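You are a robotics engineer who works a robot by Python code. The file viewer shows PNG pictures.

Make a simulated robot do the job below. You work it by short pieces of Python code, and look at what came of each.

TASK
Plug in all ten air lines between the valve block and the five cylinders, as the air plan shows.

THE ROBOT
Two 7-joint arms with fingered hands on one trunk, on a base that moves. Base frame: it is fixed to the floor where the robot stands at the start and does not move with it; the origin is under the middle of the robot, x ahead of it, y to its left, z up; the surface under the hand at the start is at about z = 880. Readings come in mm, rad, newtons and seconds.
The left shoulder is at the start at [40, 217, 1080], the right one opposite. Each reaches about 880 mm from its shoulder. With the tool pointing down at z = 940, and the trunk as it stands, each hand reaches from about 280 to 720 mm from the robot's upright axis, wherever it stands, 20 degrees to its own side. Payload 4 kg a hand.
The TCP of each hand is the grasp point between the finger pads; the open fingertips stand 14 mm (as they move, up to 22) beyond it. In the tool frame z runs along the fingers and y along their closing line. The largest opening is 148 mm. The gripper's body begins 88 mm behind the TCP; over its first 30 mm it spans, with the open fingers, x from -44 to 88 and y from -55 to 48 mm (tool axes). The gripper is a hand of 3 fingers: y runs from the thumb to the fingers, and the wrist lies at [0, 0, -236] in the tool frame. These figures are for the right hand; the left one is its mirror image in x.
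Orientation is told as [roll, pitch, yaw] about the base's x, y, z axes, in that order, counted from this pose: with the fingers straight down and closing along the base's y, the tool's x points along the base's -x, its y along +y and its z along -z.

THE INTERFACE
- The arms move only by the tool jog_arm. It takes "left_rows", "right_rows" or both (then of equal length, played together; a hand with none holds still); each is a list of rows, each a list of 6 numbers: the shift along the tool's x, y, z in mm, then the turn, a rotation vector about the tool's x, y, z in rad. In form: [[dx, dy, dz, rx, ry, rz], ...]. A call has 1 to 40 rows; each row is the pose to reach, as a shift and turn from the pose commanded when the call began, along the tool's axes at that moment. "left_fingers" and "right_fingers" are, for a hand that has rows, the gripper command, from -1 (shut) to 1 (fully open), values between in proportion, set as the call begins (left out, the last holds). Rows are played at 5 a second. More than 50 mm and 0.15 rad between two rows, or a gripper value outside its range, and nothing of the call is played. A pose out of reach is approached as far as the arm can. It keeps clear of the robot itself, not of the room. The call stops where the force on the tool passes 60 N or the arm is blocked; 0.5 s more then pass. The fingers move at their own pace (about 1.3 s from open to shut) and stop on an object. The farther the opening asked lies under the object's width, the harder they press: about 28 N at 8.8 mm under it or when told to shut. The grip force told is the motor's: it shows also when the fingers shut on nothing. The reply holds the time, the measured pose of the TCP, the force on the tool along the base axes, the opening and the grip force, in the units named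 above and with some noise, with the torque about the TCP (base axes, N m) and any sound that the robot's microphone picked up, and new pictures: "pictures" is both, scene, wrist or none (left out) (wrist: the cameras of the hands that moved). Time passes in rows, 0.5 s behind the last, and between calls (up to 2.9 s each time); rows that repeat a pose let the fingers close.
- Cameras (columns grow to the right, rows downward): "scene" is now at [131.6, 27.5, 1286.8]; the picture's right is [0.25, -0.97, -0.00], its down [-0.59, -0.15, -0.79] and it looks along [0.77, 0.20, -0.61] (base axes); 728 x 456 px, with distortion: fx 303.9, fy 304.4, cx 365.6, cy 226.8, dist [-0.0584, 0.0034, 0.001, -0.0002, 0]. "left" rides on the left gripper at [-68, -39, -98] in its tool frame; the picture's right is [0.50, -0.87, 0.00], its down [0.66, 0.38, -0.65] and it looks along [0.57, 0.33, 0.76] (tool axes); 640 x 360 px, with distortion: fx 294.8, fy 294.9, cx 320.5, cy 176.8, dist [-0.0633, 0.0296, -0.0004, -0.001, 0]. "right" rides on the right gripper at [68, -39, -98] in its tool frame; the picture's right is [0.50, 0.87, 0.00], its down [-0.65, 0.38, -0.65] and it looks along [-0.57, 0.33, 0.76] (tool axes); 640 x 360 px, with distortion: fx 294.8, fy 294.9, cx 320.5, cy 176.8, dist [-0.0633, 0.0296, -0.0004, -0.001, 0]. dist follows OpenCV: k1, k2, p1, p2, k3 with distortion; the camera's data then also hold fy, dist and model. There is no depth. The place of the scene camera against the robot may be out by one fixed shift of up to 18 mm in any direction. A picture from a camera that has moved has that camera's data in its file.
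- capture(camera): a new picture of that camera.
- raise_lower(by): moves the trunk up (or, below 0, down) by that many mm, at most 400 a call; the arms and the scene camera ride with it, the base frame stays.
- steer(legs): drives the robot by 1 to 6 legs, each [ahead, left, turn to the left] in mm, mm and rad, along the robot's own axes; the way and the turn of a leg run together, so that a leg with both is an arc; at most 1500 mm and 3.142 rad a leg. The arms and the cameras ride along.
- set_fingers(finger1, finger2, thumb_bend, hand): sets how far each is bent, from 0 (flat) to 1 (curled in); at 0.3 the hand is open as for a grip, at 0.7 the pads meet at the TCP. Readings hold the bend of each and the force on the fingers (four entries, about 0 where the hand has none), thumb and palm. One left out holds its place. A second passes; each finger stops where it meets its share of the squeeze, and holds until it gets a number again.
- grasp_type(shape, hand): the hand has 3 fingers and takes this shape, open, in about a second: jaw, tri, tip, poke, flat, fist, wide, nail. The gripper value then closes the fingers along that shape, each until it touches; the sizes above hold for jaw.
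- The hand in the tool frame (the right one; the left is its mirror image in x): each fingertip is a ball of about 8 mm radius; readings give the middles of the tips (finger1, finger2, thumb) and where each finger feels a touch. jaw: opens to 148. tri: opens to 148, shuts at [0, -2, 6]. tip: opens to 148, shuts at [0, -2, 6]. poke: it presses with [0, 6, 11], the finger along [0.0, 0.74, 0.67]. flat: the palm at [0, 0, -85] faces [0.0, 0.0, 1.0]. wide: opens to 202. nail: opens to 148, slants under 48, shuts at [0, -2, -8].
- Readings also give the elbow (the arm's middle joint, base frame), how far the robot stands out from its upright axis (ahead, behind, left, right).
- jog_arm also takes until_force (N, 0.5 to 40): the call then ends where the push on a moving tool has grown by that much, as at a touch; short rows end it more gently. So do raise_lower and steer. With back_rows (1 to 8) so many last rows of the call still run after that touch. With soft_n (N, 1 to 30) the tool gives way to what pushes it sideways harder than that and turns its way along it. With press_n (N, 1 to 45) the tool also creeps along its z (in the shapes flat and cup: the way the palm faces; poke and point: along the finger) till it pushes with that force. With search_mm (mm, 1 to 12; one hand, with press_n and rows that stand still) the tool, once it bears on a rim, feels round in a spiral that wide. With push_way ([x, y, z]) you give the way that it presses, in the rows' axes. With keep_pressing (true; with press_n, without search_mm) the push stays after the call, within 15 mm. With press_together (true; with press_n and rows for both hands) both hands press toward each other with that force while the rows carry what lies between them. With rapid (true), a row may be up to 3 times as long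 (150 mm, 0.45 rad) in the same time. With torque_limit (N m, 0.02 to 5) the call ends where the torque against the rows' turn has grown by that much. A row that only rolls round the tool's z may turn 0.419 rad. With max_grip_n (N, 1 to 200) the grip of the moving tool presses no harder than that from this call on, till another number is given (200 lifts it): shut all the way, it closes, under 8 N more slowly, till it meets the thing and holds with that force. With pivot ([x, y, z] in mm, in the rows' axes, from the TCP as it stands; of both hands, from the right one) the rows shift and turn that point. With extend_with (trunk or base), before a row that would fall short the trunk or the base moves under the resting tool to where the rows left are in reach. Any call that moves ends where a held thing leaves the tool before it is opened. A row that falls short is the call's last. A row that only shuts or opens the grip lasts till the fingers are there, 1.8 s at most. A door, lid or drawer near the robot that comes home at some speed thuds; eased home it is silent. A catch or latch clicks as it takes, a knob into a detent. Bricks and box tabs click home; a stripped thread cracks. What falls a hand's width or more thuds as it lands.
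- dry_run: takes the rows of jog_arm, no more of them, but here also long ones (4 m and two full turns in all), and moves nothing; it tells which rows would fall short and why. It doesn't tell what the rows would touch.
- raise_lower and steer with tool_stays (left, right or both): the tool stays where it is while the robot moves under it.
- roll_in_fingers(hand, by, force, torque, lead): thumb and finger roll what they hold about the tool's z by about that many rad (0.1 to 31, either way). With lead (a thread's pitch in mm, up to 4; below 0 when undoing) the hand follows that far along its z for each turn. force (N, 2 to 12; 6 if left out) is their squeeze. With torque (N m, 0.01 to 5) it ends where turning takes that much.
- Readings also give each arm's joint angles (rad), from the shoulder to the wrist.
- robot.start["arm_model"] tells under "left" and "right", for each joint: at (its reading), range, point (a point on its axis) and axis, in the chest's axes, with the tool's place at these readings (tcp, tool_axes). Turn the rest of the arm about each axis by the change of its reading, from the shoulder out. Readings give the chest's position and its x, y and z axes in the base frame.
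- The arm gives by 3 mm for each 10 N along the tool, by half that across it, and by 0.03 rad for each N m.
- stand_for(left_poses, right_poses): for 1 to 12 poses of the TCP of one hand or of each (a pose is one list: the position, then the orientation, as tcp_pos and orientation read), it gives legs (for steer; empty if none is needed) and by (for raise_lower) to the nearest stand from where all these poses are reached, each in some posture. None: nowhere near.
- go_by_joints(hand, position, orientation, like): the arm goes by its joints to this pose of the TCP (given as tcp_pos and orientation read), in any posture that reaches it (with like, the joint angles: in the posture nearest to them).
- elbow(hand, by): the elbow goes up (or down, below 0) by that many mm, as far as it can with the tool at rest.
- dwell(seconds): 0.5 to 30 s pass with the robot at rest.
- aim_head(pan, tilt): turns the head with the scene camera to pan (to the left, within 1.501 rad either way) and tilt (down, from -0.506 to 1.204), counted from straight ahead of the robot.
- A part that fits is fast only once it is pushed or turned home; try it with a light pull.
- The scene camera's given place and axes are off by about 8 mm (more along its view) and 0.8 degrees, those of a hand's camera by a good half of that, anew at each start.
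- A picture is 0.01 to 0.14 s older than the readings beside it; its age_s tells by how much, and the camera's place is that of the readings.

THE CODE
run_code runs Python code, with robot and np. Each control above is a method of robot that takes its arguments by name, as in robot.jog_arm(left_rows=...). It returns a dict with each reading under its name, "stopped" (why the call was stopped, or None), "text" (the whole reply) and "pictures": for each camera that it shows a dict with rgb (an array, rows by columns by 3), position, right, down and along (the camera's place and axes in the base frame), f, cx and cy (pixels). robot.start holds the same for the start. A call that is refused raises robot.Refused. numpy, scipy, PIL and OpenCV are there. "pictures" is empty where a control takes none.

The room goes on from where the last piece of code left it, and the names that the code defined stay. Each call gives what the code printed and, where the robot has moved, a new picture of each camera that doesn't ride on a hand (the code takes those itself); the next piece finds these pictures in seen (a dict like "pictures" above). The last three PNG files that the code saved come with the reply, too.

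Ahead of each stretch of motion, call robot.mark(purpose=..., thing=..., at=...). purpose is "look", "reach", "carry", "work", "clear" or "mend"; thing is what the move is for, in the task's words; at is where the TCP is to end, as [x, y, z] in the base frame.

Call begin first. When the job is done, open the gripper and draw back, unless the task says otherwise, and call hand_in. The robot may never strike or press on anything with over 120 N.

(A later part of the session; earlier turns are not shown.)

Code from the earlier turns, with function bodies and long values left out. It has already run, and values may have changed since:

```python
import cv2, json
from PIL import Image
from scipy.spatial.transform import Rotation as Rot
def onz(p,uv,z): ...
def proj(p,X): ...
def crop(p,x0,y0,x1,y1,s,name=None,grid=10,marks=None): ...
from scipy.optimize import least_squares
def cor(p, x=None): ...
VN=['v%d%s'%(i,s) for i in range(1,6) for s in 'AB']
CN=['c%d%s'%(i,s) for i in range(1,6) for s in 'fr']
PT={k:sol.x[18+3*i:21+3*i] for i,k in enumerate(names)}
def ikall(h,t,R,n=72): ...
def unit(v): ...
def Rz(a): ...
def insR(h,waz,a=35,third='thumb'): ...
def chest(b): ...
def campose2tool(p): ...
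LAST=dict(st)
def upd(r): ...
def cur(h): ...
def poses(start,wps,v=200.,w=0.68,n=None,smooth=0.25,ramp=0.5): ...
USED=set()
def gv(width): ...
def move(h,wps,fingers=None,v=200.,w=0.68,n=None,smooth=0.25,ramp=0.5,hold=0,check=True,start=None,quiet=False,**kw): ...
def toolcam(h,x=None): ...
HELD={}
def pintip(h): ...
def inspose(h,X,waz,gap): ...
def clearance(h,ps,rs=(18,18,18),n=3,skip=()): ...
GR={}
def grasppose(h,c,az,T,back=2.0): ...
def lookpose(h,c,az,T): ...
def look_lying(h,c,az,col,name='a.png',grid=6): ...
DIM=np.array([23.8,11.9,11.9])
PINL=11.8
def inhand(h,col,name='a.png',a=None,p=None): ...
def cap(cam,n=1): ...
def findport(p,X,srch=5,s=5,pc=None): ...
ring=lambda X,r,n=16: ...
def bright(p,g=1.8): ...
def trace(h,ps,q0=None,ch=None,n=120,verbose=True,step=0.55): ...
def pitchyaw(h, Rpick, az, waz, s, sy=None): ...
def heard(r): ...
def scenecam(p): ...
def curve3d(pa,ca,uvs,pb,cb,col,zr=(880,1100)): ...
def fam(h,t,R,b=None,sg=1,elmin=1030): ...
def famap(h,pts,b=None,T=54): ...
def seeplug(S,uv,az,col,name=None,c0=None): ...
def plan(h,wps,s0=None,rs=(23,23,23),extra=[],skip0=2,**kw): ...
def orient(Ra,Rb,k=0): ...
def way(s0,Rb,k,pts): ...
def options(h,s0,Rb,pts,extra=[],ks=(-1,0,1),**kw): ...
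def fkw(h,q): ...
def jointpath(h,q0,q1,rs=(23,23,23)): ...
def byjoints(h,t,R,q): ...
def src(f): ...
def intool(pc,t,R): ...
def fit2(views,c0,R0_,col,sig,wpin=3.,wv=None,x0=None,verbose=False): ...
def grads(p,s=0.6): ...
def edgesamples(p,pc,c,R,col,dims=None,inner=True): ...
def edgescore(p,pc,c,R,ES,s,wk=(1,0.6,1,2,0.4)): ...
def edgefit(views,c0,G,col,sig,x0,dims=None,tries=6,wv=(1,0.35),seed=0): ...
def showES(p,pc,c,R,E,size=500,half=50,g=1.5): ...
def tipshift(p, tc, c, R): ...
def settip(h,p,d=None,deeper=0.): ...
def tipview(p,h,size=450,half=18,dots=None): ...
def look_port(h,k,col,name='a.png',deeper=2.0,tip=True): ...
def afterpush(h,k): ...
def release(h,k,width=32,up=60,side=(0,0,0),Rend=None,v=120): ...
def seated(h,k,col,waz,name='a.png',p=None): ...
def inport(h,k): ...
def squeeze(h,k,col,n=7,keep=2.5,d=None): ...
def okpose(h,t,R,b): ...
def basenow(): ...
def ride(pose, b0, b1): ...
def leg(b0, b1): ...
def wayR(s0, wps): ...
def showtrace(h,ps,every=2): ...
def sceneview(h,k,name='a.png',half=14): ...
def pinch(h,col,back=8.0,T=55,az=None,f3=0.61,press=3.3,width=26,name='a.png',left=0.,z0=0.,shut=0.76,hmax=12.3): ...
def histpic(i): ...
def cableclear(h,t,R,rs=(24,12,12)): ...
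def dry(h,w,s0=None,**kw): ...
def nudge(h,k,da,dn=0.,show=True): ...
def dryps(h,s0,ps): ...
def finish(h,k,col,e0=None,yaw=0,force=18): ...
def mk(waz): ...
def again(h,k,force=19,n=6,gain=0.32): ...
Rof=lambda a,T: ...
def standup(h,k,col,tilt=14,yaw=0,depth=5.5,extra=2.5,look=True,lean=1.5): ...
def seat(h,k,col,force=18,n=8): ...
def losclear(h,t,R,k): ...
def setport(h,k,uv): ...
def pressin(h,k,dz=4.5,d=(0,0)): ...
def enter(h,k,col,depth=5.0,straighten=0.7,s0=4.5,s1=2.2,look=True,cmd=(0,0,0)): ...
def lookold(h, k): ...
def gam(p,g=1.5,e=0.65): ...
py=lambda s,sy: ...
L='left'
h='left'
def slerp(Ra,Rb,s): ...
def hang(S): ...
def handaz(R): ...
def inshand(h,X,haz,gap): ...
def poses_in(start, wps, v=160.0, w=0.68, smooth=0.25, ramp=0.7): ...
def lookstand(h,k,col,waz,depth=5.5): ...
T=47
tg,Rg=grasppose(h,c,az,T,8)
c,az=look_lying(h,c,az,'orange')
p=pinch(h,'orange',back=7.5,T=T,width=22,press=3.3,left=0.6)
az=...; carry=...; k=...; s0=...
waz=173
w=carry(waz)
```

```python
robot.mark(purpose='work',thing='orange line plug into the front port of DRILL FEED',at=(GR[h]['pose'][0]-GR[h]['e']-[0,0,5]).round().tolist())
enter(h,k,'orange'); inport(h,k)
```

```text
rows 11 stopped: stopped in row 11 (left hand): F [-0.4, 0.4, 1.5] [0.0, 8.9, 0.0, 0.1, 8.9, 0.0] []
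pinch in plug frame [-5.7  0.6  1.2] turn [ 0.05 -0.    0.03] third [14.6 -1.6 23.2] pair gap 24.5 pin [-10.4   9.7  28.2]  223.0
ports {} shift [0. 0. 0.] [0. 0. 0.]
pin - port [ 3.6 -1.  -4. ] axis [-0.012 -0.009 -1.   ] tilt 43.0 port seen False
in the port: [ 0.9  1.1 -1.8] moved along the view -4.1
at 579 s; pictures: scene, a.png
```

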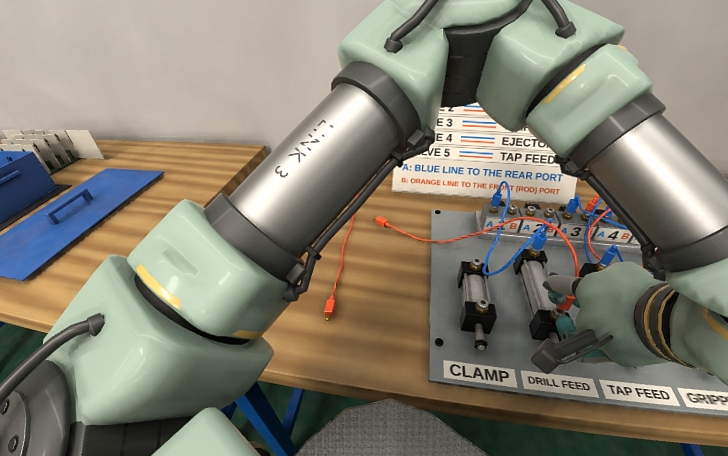

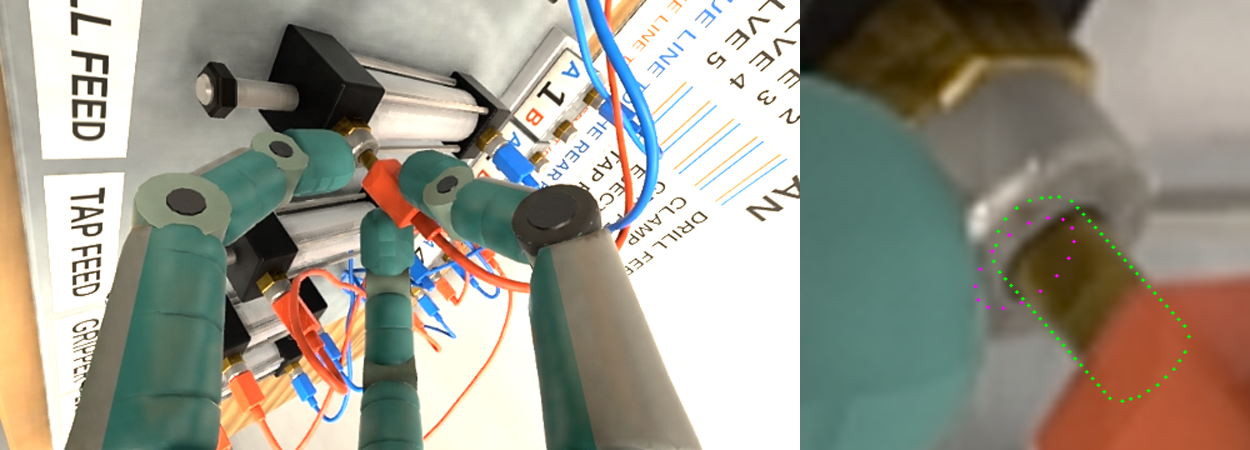

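```python
BPREV={}
def boardpose(p,extra={},verbose=True,thr=0.86):
    # tool pose against the board, from the ports in view, the reading and the last correction nearby
    ob={}
    for k in CN+VN:
        if k in USED: continue
        uv,sc,Xn=findport(p,PT[k],7)
        if uv is not None and sc>thr: ob[k]=uv
    ob.update(extra); h=p['cam']; t0,R0_=campose2tool(p); tc=toolcam(h); ks=list(ob)
    x0=np.zeros(6)
    if h in BPREV and np.linalg.norm(BPREV[h][0]-t0)<45: x0[:3]=BPREV[h][1]
    f=lambda x:(t0+x[:3],Rot.from_rotvec(x[3:]).as_matrix()@R0_)
    def res(x):
        t,R=f(x); r=[(x-x0)/np.array([1.2,1.2,1.0,.003,.003,.003])]
        if ks: r.append(((proj(tc,(np.array([PT[k] for k in ks])-t)@R)-np.array([ob[k] for k in ks]))/0.5).ravel())
        return np.concatenate(r)
    sol=least_squares(res,x0,loss='soft_l1',x_scale=[1,1,1,.003,.003,.003])
    if verbose: print('ports',{k:(sol.fun[6+2*i:8+2*i]*0.5).round(1).tolist() for i,k in enumerate(ks)},'shift',sol.x[:3].round(1),sol.x[3:].round(4))
    p['ports']=ob; BPREV[h]=(t0,0.5*x0[:3]+0.5*sol.x[:3] if x0.any() else 0.85*sol.x[:3])
    return f(sol.x)
BPREV[h]=(cur(h)[0],np.array([-0.8,-0.9,-0.4]))
uv=proj(toolcam(h),pintip(h))+np.array([37,27])/8.65
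setport(h,k,uv); inport(h,k); GR[h]['e'][2]=min(max(GR[h]['e'][2],-3.2),-2.2)
standup(h,k,'orange',depth=5.0,extra=2.2,lean=0.5); inport(h,k)
```

```text
ports {'c2f': [-0.1, 0.0]} shift [-1.5 -1.3 -0.7] [-0.0001  0.0001 -0.    ]
pin - port [-0.7 -0.2 -2.6]
in the port: [-0.3 -0.4 -2.9] moved along the view 0.5
shift of the pinch [-0.3  1.5 -4.3] waz 173
stopped: None F [0.6, -0.4, 3.8] [0.1, 9.8, 0.1, 0.0, 9.2, 0.1] []
pinch in plug frame [-3.7  0.5  1.1] turn [ 0.08 -0.13  0.05] third [ 7.4  0.6 29.4] pair gap 22.7 pin [-1.4  4.  31.6]  168.8
ports {'c1r': [-0.1, -0.4], 'c2f': [0.4, 0.1], 'v1B': [0.1, 0.1], 'v2A': [-0.5, 0.4]} shift [-0.2 -0.7 -0.5] [-0.0013 -0.     -0.0018]
pin - port [-0.9  0.1 -5. ] axis [-0.13  -0.037 -0.991] tilt 14.0 port seen True
in the port: [-0.5 -0.4 -5.6] moved along the view 0.8
at 581 s; pictures: scene, a.png
```

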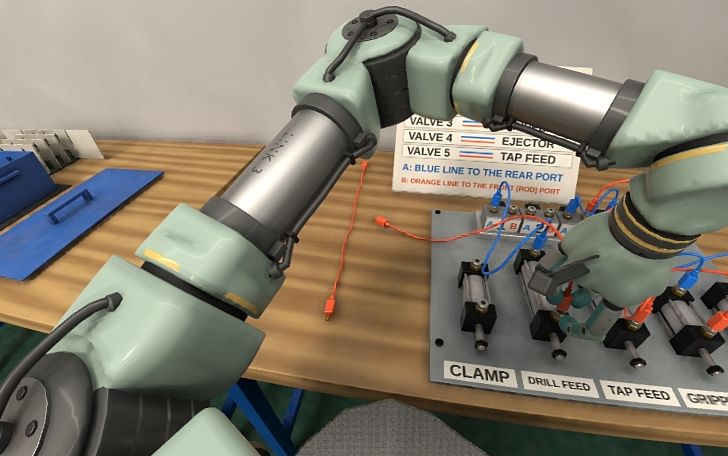

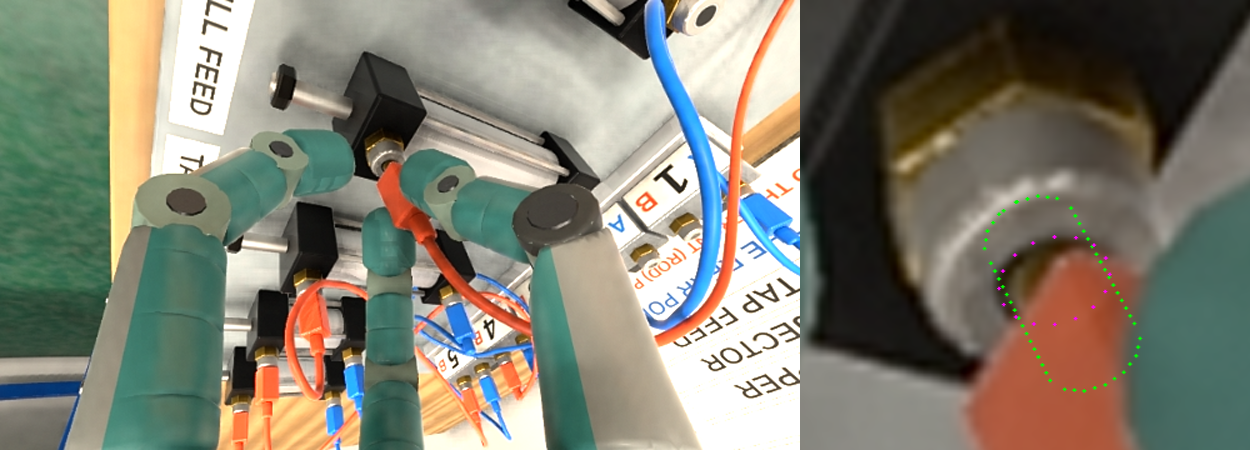

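```python
seat(h,k,'orange',force=19,n=7); print(k in USED)
```

```text
pinch - port [ 3.4  1.3 23.6] shift [-1.6 -0.7] 0.8
stopped: None F [-0.1, -0.4, -1.6] [14.7, 18.8, 0.0, 0.0, 19.2, 0.0] [[-0.3, 0.5, 2.9], [11.6, 8.5, 5.1], [-0.1, -10.3, 5.0]] []
tips - port [[-8.4, 3.5, 24.0], [-3.5, -10.1, 23.4], [-1.4, 11.9, 23.3]] cmd [ 0.3 -0.8  0.7]
stopped: None t 584.4 dz -9.3 F [-2.0, 2.0, 17.2] [21.2, 27.1, 0.0, 0.1, 29.1, 0.1] ['heard: snap']
tips - port [[-11.8, 3.9, 16.4], [-6.1, -10.1, 14.8], [-4.0, 12.2, 15.6]] cmd [ 1.2  0.4 -9.1]
True
at 584 s; pictures: scene, a.png
```

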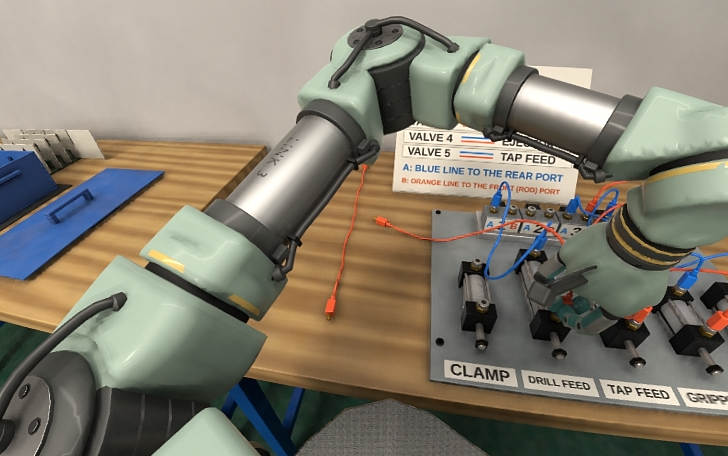

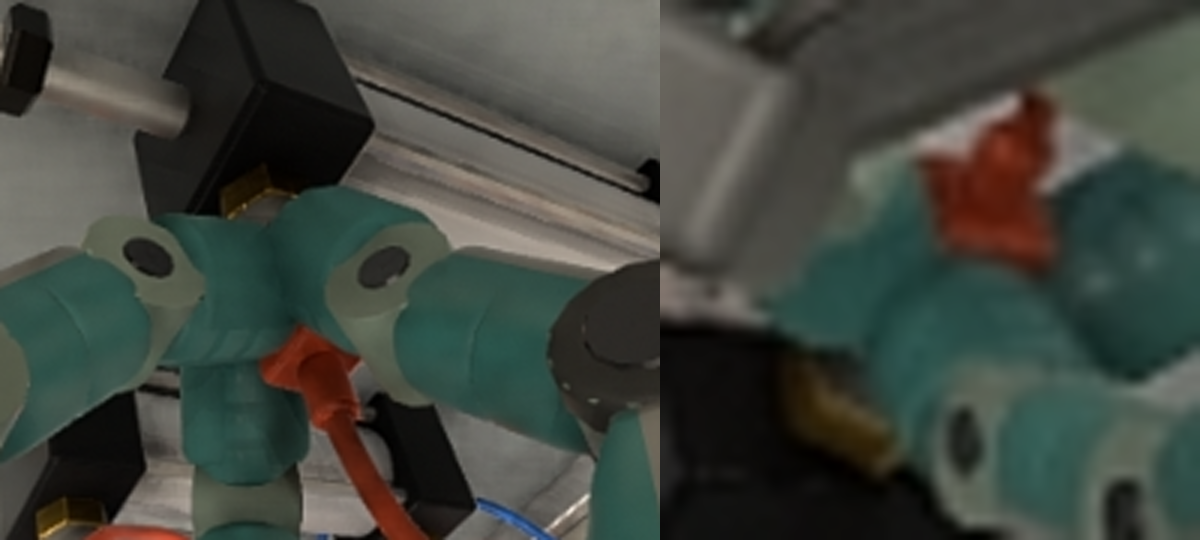

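```python
robot.mark(purpose='clear',thing='orange line plug in the front port of DRILL FEED',at=[505,300,1062])
r=release(h,k,width=30,up=100,side=(-14,22,0))
seated(h,k,'orange',173)
S=cap('scene',8); c,az=seeplug(S,(381,220),55,'orange')
Image.fromarray(crop(bright(S,1.2),350,160,600,330,5)).save('b.png')
s0=cur(h); T=50; tl,Rl=lookpose(h,c,az,T); tg,Rg=grasppose(h,c,az,T,8)
pts=[((610,440,1085),0.45),(tl+[-25,-20,85],0.92),(tl,1)]
options(h,s0,Rl,pts,extra=[(tg,Rg)],w=0.72)
w=way(s0,Rl,0,pts); ps=plan(h,w,s0,extra=[(tg,Rg)],w=0.72)
```

```text
stopped: None t 587.2 F [0.9, -0.7, -0.4] [0.0, 0.0, 0.1, 0.1, 0.0, 0.0] []
gap under the plug [0.7 0.5 3.3] {'x': [-3.27, -0.63, -0.62, 0.05, -0.01, 0.0], 'n': '', 'rms': 142.3}
plug [780.7 524.5 885.5] az 57.2 56.6
k -1 twist -4.2 rows 32 no continuous way; breaks at 9
k 0 twist 2.1 rows 19 cost 0.57 end [ 2.   0.4 -2.4  1.6 -2.3  2.1 -0.2] elbow [ 643.  600. 1202.] min margin 0.19 (j3) elbow z options 1146..1224
rows 19 [(1.2, 'table', 'th', 17), (28.3, 'board', 'th', 17), (62.6, 'valves', 'palm', 16)]
cost 0.57 end [ 2.   0.4 -2.4  1.6 -2.3  2.1 -0.2] elbow [ 643.  600. 1202.] min margin 0.19 (j3) elbow z options 1146..1224
every row is in reach
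at 587 s; pictures: scene, a.png, b.png
```

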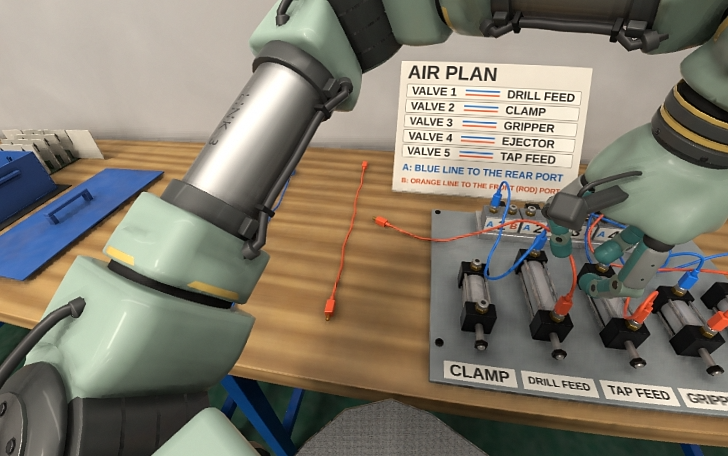

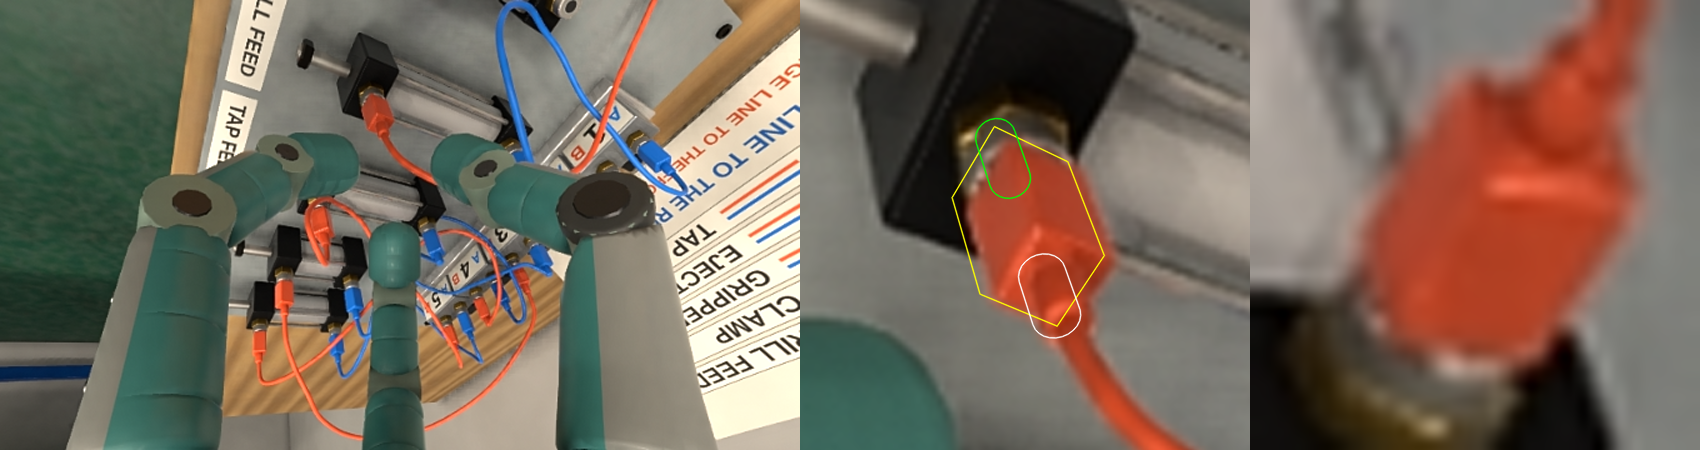

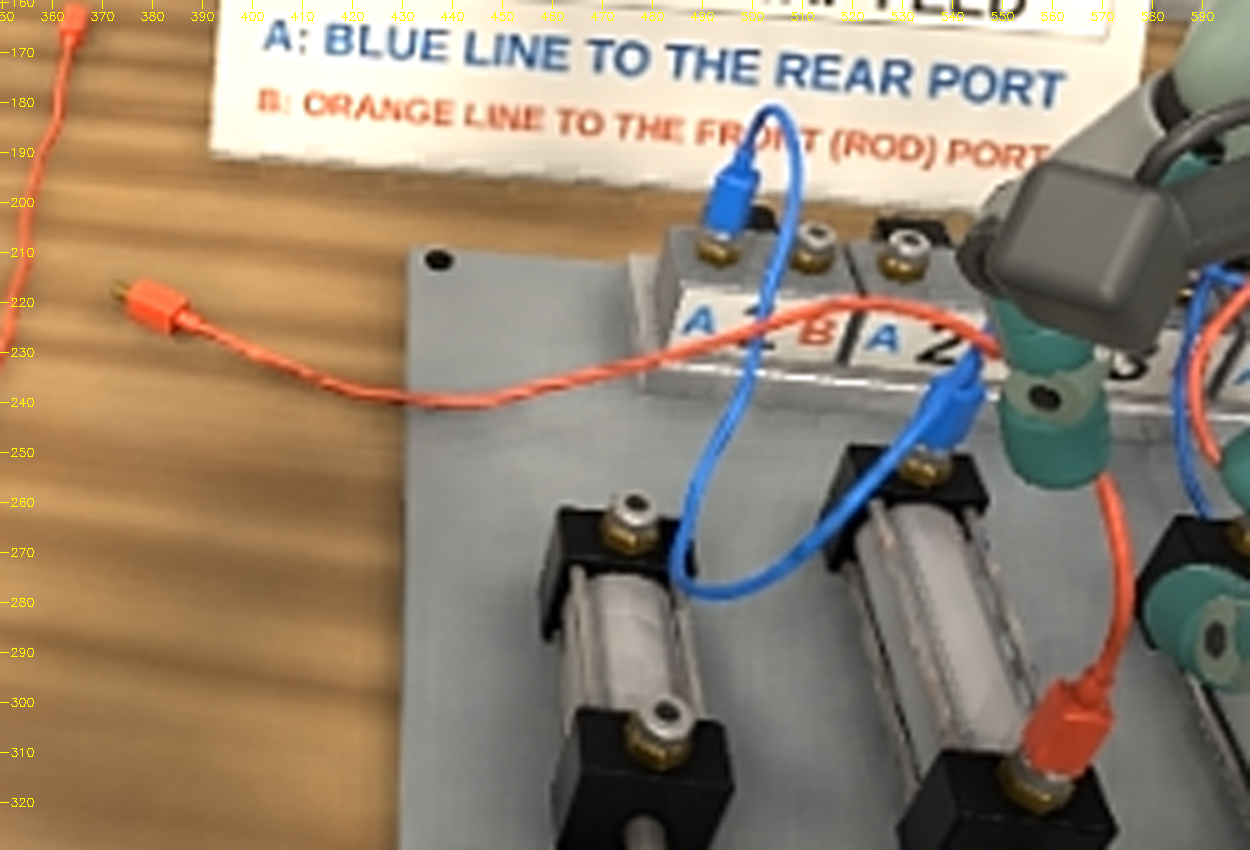

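```python
robot.mark(purpose='reach',thing='free plug of the orange line of DRILL FEED',at=tg.round().tolist())
r=move(h,w,fingers=gv(28),w=0.72,start=s0)
c,az=look_lying(h,c,az,'orange')
```

```text
stopped: None | t 591.5 | chest [156.8, 516.4, 1079.3]
tcp_pos [768.0, 505.5, 915.8]; orientation [0.541, -0.725, 0.26]; ft_force [0.3, 0.9, 0.9]; wrist_torque [0.0, 0.05, -0.03]; grip_width 27.9; gripper_force 0.0; bend [0.63, 0.63, 0.62]; finger forces [0.0, 0.0, 0.1, 0.0, 0.0, 0.1]; fingertips [[-18.3, 11.3, 5.9], [19.4, 9.5, 5.9], [0.0, -21.6, 6.1]]; joint angles [2.049, 0.344, -2.407, 1.665, -2.255, 2.096, -0.147]; elbow [633.6, 590.5, 1223.5]
  * left joints allow a turn about the tool's z of: [2.793, -3.491]
plug [782.1 525.6 885.7] az 56.0 {'x': [1.71, -0.59, 0.26, -0.01, 0.0, -0.02], 'n': '', 'rms': 240.1}
at 592 s; pictures: scene, a.png
```

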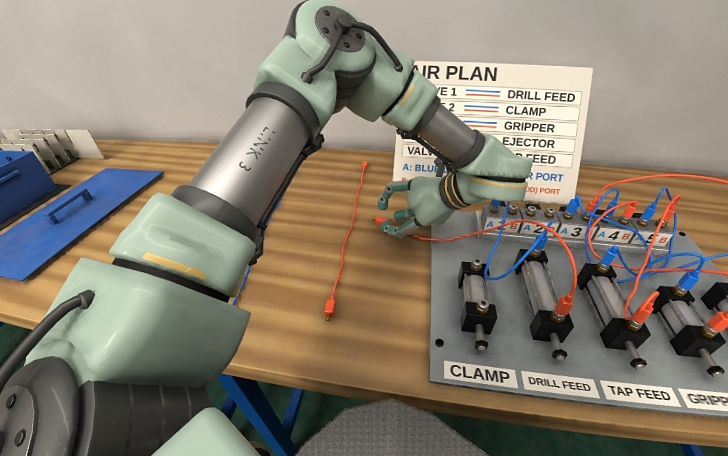

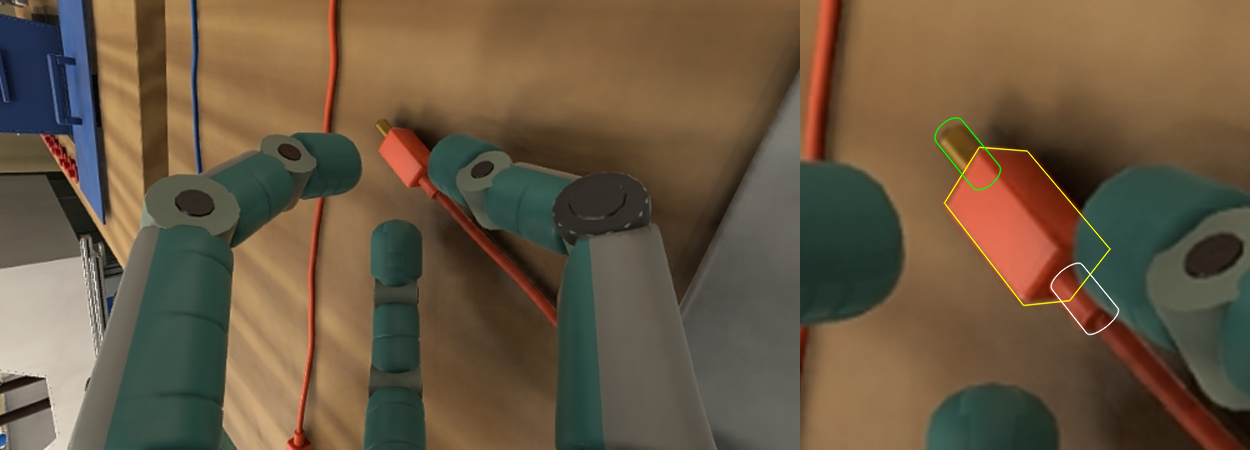

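```python
p=pinch(h,'orange',back=7.5,T=T,width=24,press=3.3)
if p is not None:
    s0=cur(h); k='v1B'; Rp=s0[1]; az=GR[h]['az']
    for haz in (40,45,50):
        ti,Ri,waz=inshand(h,PT[k],haz,11); ti=ti+[3,-1,0]; O=lambda s,sy:pitchyaw(h,Rp,az,waz,s,sy)
        w=wayR(s0,[(s0[0]+[-2,-3,30],Rp),((770,450,1060),O(0.25,0.3)),((775,330,1150),O(0.55,0.8)),(ti+[10,-12,95],O(0.8,1)),(ti+[6,-3,22],O(0.96,1)),(ti,Ri)])
        ps=poses(s0,w,w=0.72,v=180); print(haz,len(ps),clearance(h,ps[3:]+[(ti-[3,-1,14],Ri)],(24,12,12),skip=('port v1B',))); trace(h,ps); print(dryps(h,s0,ps))
    print([round(np.linalg.norm(p_+[0,0,12]-PT['c2f']-[0,0,34])) for p_,_ in ps])
```

```text
down None F [3.0, -0.7, 6.9] [0.1, 0.5, 0.0, 0.0, 7.0, 0.0] tip heights [8.4 9.2] [None, [24.5, 9.0, 11.7], [5.9, -18.3, 14.6]]
shut F [1.2, -0.5, 2.0] [0.0, 9.1, 0.0, 0.1, 12.0, 0.1] [[-21.2, 12.4, 5.9], [10.3, 9.6, 4.4], [-0.5, -12.2, 5.9]]
pinch in plug frame [-5.1  0.4 -1. ] turn [0.11 0.02 0.08] third [13.8  0.  21.6] pair gap 24.4 pin [-10.4   9.7  26.9]  237.7
40 17 [(4.2, 'plug v1A', 'f2', 14), (12.5, 'valves', 'f1', 14), (22.7, 'port v2A', 'th', 14)]
no solution at 10 D 649
left hand would fall short: row 12, 13, 14, 15, 16, 17 (row 12: the arm is stretched; short by 27.0 mm and 0.14 rad; no clear posture reaches the last pose from
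45 17 [(5.1, 'plug v1A', 'f2', 14), (12.5, 'valves', 'f1', 14), (23.0, 'port v2A', 'th', 14)]
no solution at 10 D 648
left hand would fall short: row 12, 13, 14, 15 (row 12: the arm is stretched; short by 21.0 mm and 0.105 rad; another posture of the arm reaches the last pose; 
50 17 [(6.1, 'plug v1A', 'f1', 14), (12.5, 'valves', 'f1', 14), (23.3, 'port v2A', 'th', 14)]
no solution at 11 D 654
left hand would fall short: row 12, 13 (row 12: the arm is stretched; short by 10.0 mm and 0.052 rad; another posture of the arm reaches the last pose; with ext
[351, 343, 332, 322, 314, 309, 305, 302, 302, 303, 298, 287, 274, 260, 247, 240, 238]
at 595 s; pictures: scene, a.png
```

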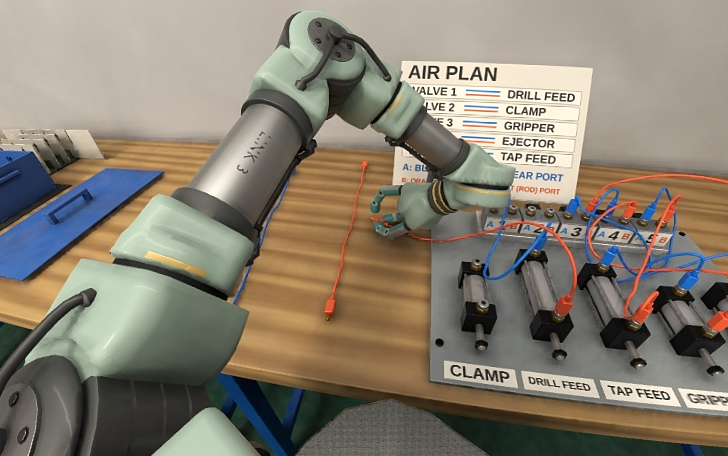

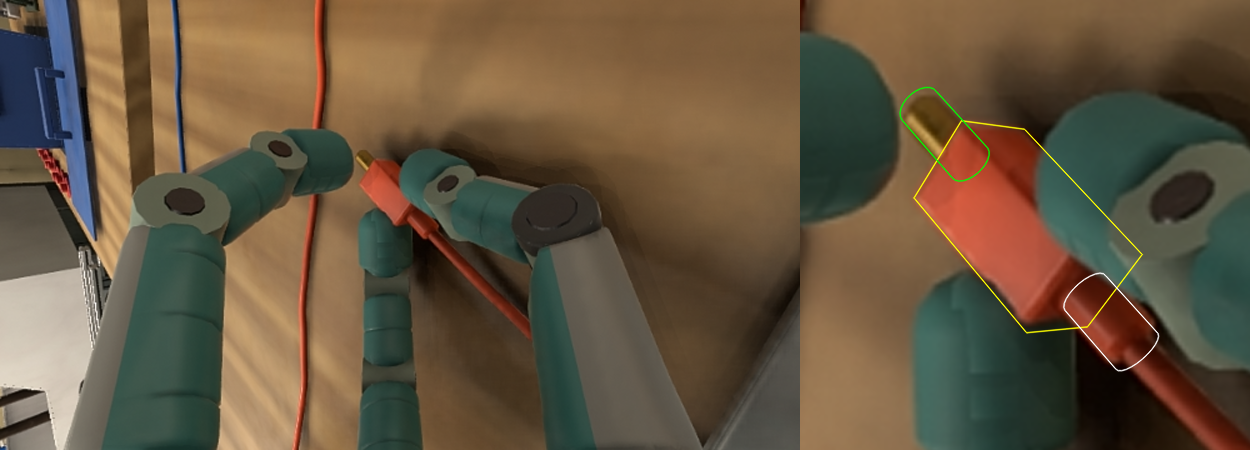

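```python
picks={'L3n':(558,595,178),'L1n':(515,755,180),'L1f':(990,780,10),'fr60':(780,640,55),'fr30':(820,570,25)}
ins={'v1B45':('v1B',43),'v2A45':('v2A',43),'v2B45':('v2B',45),'v2B137':('v2B',137),'c1r150':('c1r',150),'c1r180':('c1r',180),'c1f150':('c1f',150),'c1f180':('c1f',180),'c1f200':('c1f',200),'c1f220':('c1f',220)}
bs=[(152,490,-0.6),(150,470,-0.6),(149,450,-0.6),(149,450,-0.52),(147,430,-0.52)]
print(' '*8+''.join('%17s'%(b,) for b in bs))
for n,(x,y,a) in picks.items(): print('%-8s'%n+''.join('%17s'%okpose(L,*grasppose(L,np.array([x,y,0.]),a,52,8),[*b,-2]) for b in bs))
for n,(k_,wz) in ins.items():
    t,R,_=inshand(L,PT[k_],wz,11); R2=insR(L,wz,14,'f1')
    D=lambda b:ikall(L,chest([*b,-2])[1].T@(t-chest([*b,-2])[0]),chest([*b,-2])[1].T@R,4)[2]
    print('%-8s'%n+''.join('%17s'%('%.2f,%.2f,%d'%(fam(L,t,R,[*b,-2])[0],fam(L,t-[0,0,20],R2,[*b,-2])[0],D(b))) for b in bs))
```

```text
(152, 490, -0.6) (150, 470, -0.6) (149, 450, -0.6)(149, 450, -0.52)(147, 430, -0.52)
L3n              0.6/-1.0         0.6/-1.0         0.5/-1.0         0.5/-1.0         0.5/-1.0
L1n              0.4/-1.0         0.4/-1.0         0.4/-1.0        -1.0/-1.0         0.0/-1.0
L1f              0.2/ 0.5         0.2/ 0.6         0.3/ 0.7         0.3/ 0.7         0.4/ 0.8
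fr60             0.1/ 0.3         0.1/ 0.3         0.0/ 0.3         0.1/ 0.4         0.1/ 0.3
fr30             0.0/ 0.4         0.0/ 0.4        -1.0/ 0.3         0.0/ 0.4         0.0/ 0.4
v1B45       0.57,0.80,632    0.66,0.85,625    0.74,0.87,619    0.52,0.78,635    0.60,0.83,630
v2A45       0.29,0.66,644    0.49,0.75,637    0.61,0.82,629   -1.00,0.66,646    0.43,0.73,639
v2B45      -1.00,0.39,653    0.25,0.59,645    0.50,0.71,636   -1.00,0.49,653   -1.00,0.62,646
v2B137      0.66,0.72,479    0.65,0.78,466    0.63,0.82,454    0.68,0.72,471    0.65,0.78,460
c1r150      0.04,0.38,279   -1.00,0.34,267   -1.00,0.30,255    0.01,0.36,271   -1.00,0.32,261
c1r180      0.22,0.44,328    0.16,0.39,312    0.10,0.34,296    0.16,0.41,313    0.11,0.37,298
c1f150     -1.00,0.17,231   -1.00,0.12,216   -1.00,0.08,201   -1.00,0.14,216   -1.00,0.09,203
c1f180      0.08,0.25,292    0.02,0.19,274   -1.00,0.14,256    0.01,0.20,271   -1.00,0.15,254
c1f200      0.23,0.23,343    0.17,0.26,325    0.14,0.21,307    0.19,0.27,322    0.13,0.21,304
c1f220      0.07,0.10,394    0.11,0.10,376    0.05,0.11,358    0.15,0.12,373    0.07,0.07,356
at 595 s; pictures: none, as the robot has not moved
```

```python
ti,Ri,waz=inshand(h,PT[k],43,11); ti=ti+[3,-1,0]; O=lambda s,sy:pitchyaw(h,Rp,az,waz,s,sy)
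w=wayR(s0,[(s0[0]+[-2,-3,30],Rp),((772,465,1085),O(0.3,0.3))])
robot.mark(purpose='carry',thing='orange line plug to valve port 1B',at=ti.round().tolist())
r=move(h,w,w=0.72,start=s0,quiet=True); print(r['stopped'],r['left_finger forces'])
b0=basenow(); b1=np.array([149,470,-0.6]); r=upd(robot.steer(legs=[leg(b0,b1)])); print(r['stopped'],r['robot x, y, heading'],r['left_tcp_pos'],r['left_finger forces'],heard(r))
p=inhand(h,'orange','a.png'); s0=cur(h)
ti,Ri,waz=inshand(h,PT[k],43,11); ti=ti+[3,-1,0]
w=wayR(s0,[((768,335,1140),O(0.55,0.8)),(ti+[6,-8,90],O(0.76,1)),(ti+[4,-2,22],O(0.94,1)),(ti,Ri)])
ps=poses(s0,w,w=0.72,v=170); print(len(ps),clearance(h,ps+[(ti-[3,-1,14],Ri)],(24,12,12),skip=('port v1B',))); trace(h,ps); print(dryps(h,s0,ps))
```

```text
None [0.0, 8.3, 0.1, 0.1, 8.3, 0.1]
None [145.8, 467.4, -0.599] [764.4, 406.8, 1085.3] [0.0, 8.3, 0.0, 0.1, 8.3, 0.0] []
pinch in plug frame [-5.8  0.2 -0.5] turn [0.12 0.02 0.1 ] third [13.2 -0.3 22.1] pair gap 24.4 pin [-10.1  10.6  27.6]  236.7
11 [(4.3, 'plug v1A', 'f2', 11), (13.1, 'valves', 'f1', 11), (23.7, 'port v2A', 'th', 11)]
cost 0.30 end [ 1.8  0.4 -1.8  0.6 -1.4  2.1 -1.4] elbow [ 654.  546. 1143.] min margin 0.36 (j3) elbow z options 1083..1182
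every row is in reach
at 598 s; pictures: scene, a.png
```

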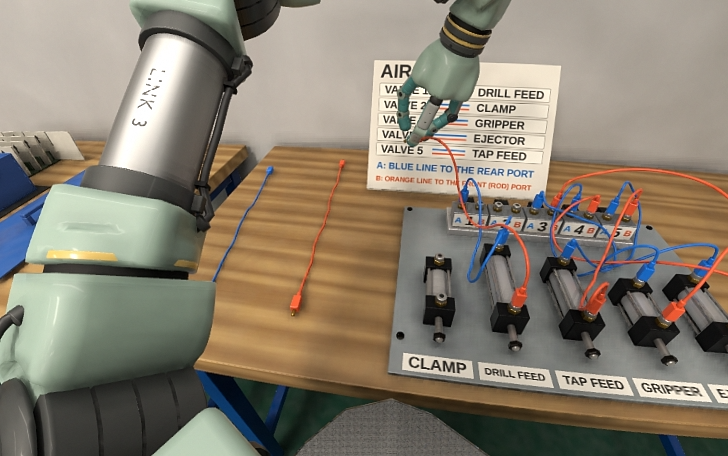

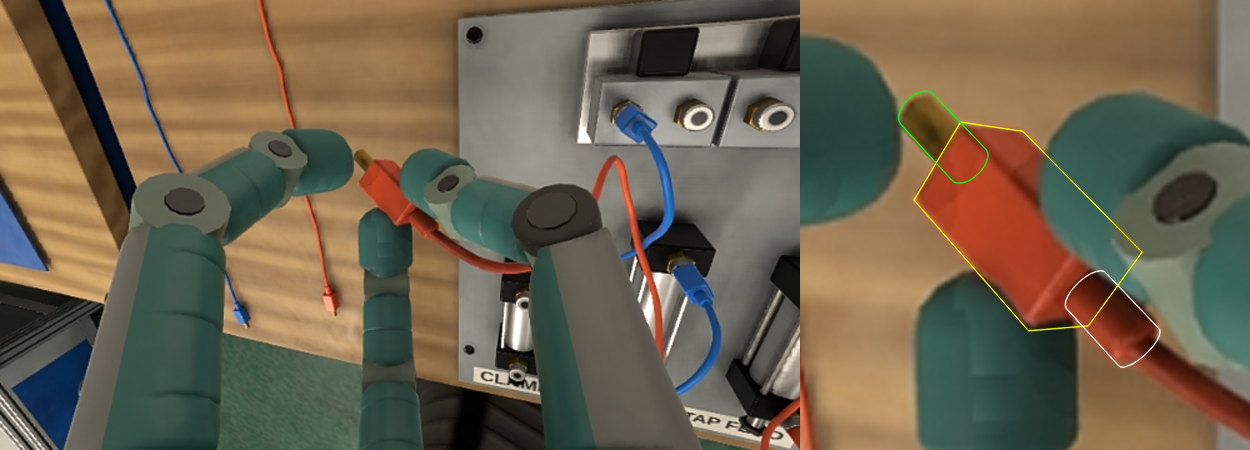

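```python
w_=wayR(s0,[((768,335,1175),O(0.42,0.8)),((770,272,1150),O(0.55,1)),(ti+[6,-8,80],O(0.76,1)),(ti+[4,-2,22],O(0.94,1)),(ti,Ri)])
ps=poses(s0,w_,w=0.72,v=170); d_=dryps(h,s0,ps); print(d_,max(np.linalg.norm(p_+[0,0,12]-PT['c2f']-[0,0,34]) for p_,_ in ps))
if d_.startswith('every'): w=w_
r=move(h,w,w=0.72,v=170,start=s0)
look_port(h,k,'orange',deeper=0.7)
```

```text
every row is in reach 311.3352722110469
stopped: None | t 602.3 | chest [151.2, 465.7, 1080.3]
tcp_pos [765.5, 277.4, 994.3]; orientation [-0.484, 0.516, -0.067]; ft_force [-0.4, -0.8, 0.3]; wrist_torque [0.03, -0.04, 0.01]; grip_width 16.6; gripper_force 8.5; bend [0.61, 0.67, 0.68]; finger forces [0.0, 8.4, 0.1, 0.0, 8.5, 0.0]; fingertips [[-21.2, 12.4, 5.9], [10.3, 9.6, 4.4], [-0.5, -12.2, 5.9]]; joint angles [1.803, 0.483, -1.812, 0.693, -1.318, 2.016, -1.333]; elbow [656.7, 561.8, 1153.0]
  * left_touch: [-, [8.0, 5.2, 5.9], [1.8, -7.3, 4.6]]
  * left joints allow a turn about the tool's z of: [1.571, -4.363]
pinch in plug frame [-5.8  0.1  0.4] turn [ 0.09 -0.15 -0.  ] third [16.8  0.8 19.3] pair gap 24.4 pin [-14.2   9.3  24.9]  243.4
ports {'v2A': [0.2, -0.2], 'v2B': [-0.2, 0.1]} shift [ 0.4 -0.8 -0.9] [ 0.0003 -0.0002  0.0001]
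tip (-5.2, -0.8, [-5.3, -2.1, 0.9, 5.9]) pin - port [ 5.8 -2.2 14.1] axis [ 0.198  0.003 -0.98 ] tilt 40.0 port seen False
at 602 s; pictures: scene, a.png
```

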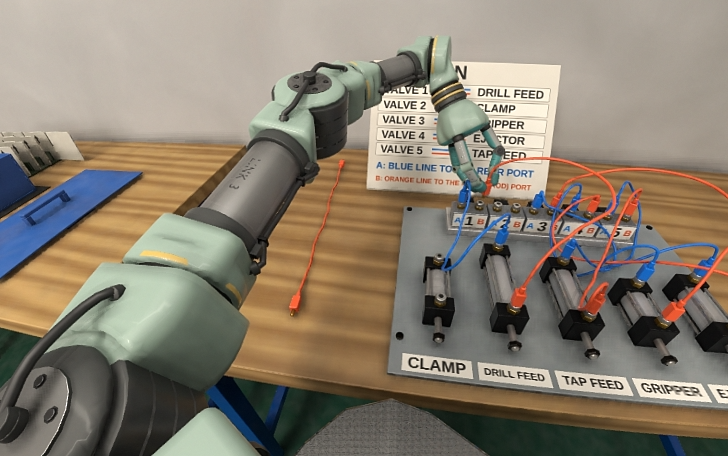

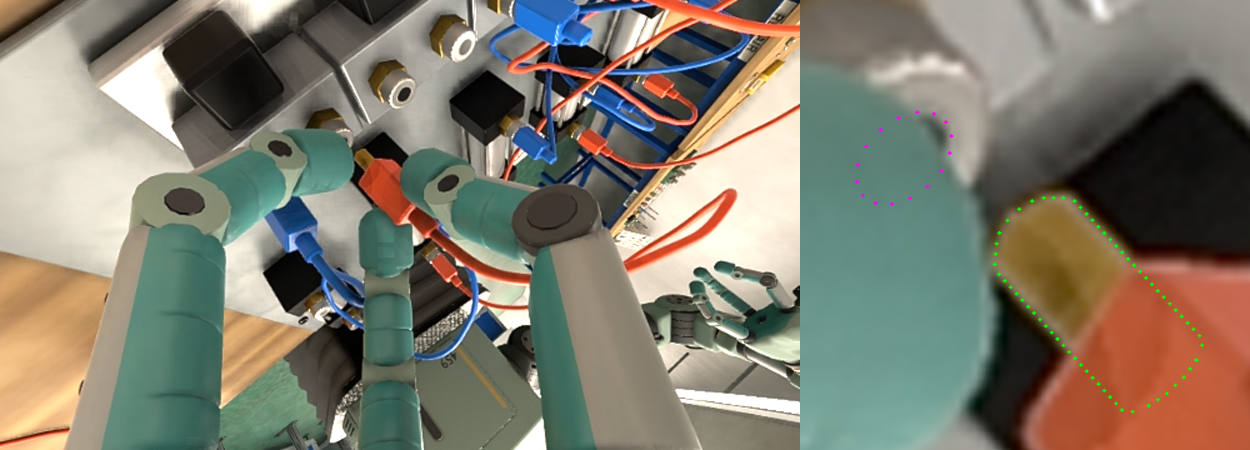

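```python
ph=GR[h]['ph']; Hbad=HELD[h]; inhand(h,'orange',None,p=p); GR[h]['ph']=ph
print(settip(h,ph,deeper=0.5)); t,R=GR[h]['pose']; GR[h]['e']=t+R@pintip(h)-PT[k]; print(GR[h]['e'].round(1),(R@HELD[h][1][:,0]).round(3))
Image.fromarray(tipview(ph,h,600,26,(ring(PT[k],3.3,16)-t)@R)).save('a.png')
sceneview(h,k,'b.png',half=20)
```

```text
pinch in plug frame [-5.8  0.2 -0.5] turn [0.12 0.02 0.1 ] third [13.2 -0.3 22.1] pair gap 24.4 pin [-10.1  10.6  27.6]  236.7
(array([ 0.11210721, -0.17300859]), (0.0, 0.2, [-0.1, 3.0, 6.0]))
[ 2.5 -2.4 11.8] [ 0.001  0.    -1.   ]
at 602 s; pictures: a.png, b.png
```

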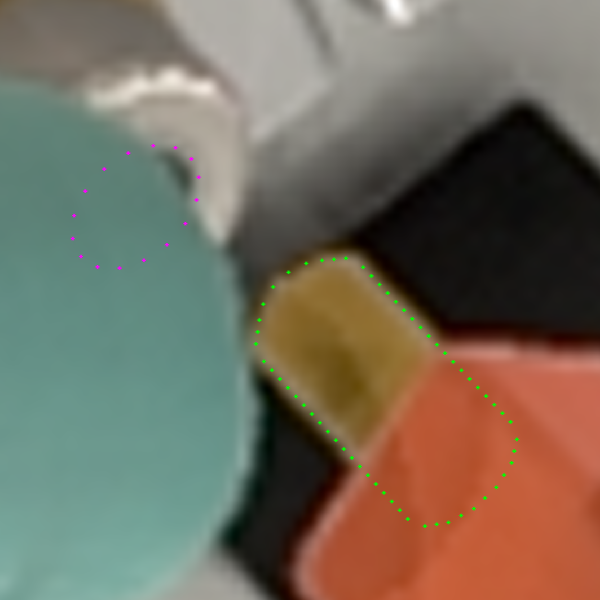

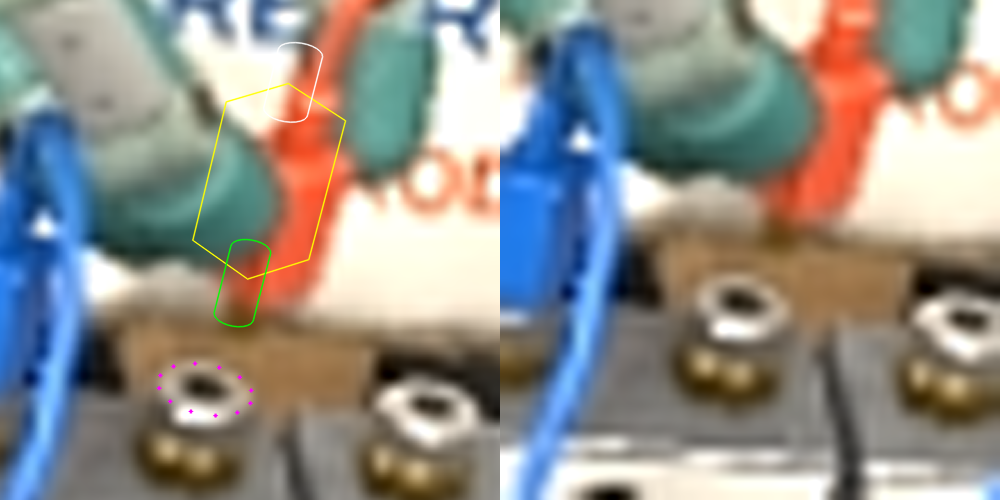

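```python
S=cap('scene',12); ps_=scenecam(S); tips=t+np.array(LAST[h+'_fingertips'])@R.T; c_,Rh=HELD[h]
uv=proj(ps_,PT[k]+[0,0,25]).round().astype(int); x0,y0=uv[0]-28,uv[1]-24; sc=16
im=crop(bright(S,1.3),x0,y0,x0+56,y0+48,sc,grid=0); f=lambda X:tuple(np.round((proj(ps_,X)-[x0,y0]+0.5)*sc-0.5).astype(int).tolist())
for X in tips: cv2.circle(im,f(X),int(8*304/np.linalg.norm(X-ps_['position'])*sc*1.05),(255,255,0),1)
for d_,colr in ((0,(0,255,0)),(4,(0,255,255))):
    v=unit(pintip(h)-toolcam(h)['position'])*d_
    for s_ in (DIM[0]/2+PINL,DIM[0]/2,-DIM[0]/2,-DIM[0]/2-10): cv2.circle(im,f(t+R@(c_+v+Rh[:,0]*s_)),4,colr,-1)
for kk in ('v1B','v2A'): cv2.circle(im,f(PT[kk]),4,(255,0,255),-1)
cv2.circle(im,f(PT['v1A']+[0,0,24]),4,(255,0,255),-1); cv2.circle(im,f(PT['v1A']+[0,0,34]),4,(255,0,255),-1)
Image.fromarray(im).save('a.png'); print((tips-PT[k]).round(1))
```

```text
[[ 22.3   8.1  22.6]
 [ -3.9   8.1  40.5]
 [  8.5 -12.8  42.8]]
at 602 s; pictures: a.png
```

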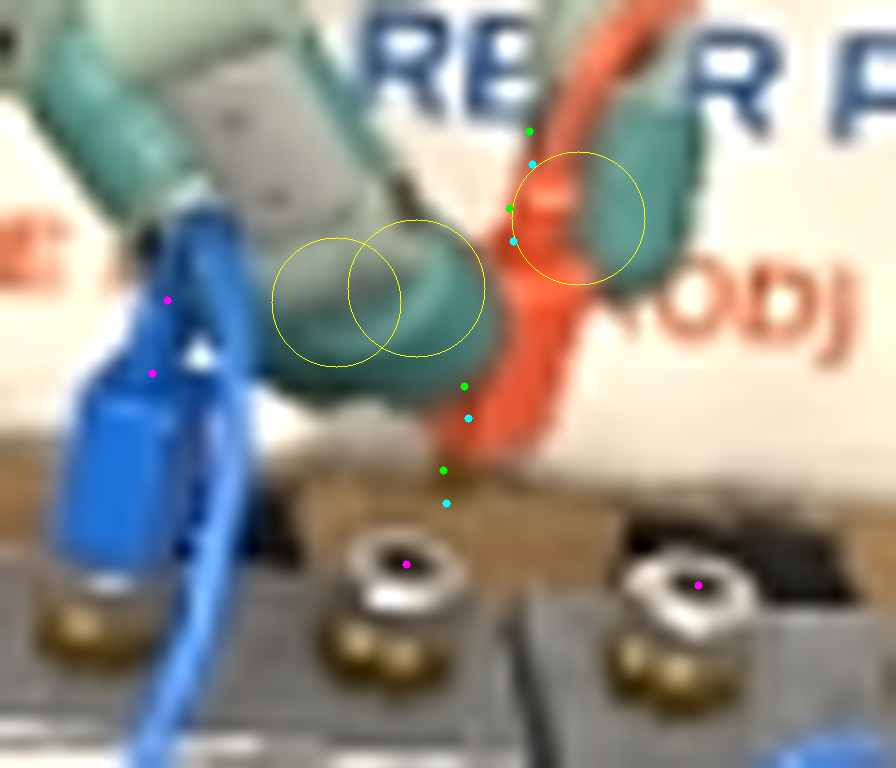

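```python
print('base error by the head camera',(onz(cor(S),proj(ps_,PT[k]),PT[k][2])-PT[k]).round(1))
settip(h,None,np.zeros(2),2.5); GR[h]['e']=t+R@pintip(h)-PT[k]; print(GR[h]['e'].round(1)); H1=HELD[h]
robot.mark(purpose='work',thing='orange line plug into valve port 1B',at=(t-GR[h]['e']-[0,0,5]).round().tolist())
enter(h,k,'orange',straighten=0.0,look=False); lookold(h,k)
```

```text
base error by the head camera [-1.7 -0.8  0. ]
[ 0.5 -2.5 10.3]
rows 11 stopped: stopped in row 11 (left hand): F [0.9, -0.3, 0.6] [0.1, 8.5, 0.0, 0.0, 9.1, 0.0] []
ports {'v2A': [0.3, -0.3], 'v2B': [-0.4, 0.4]} shift [-1.5 -0.1 -1.2] [ 0.0004  0.0001 -0.0009]
pin - port [-2.3  0.2 -3. ]
at 605 s; pictures: scene, a.png, b.png
```

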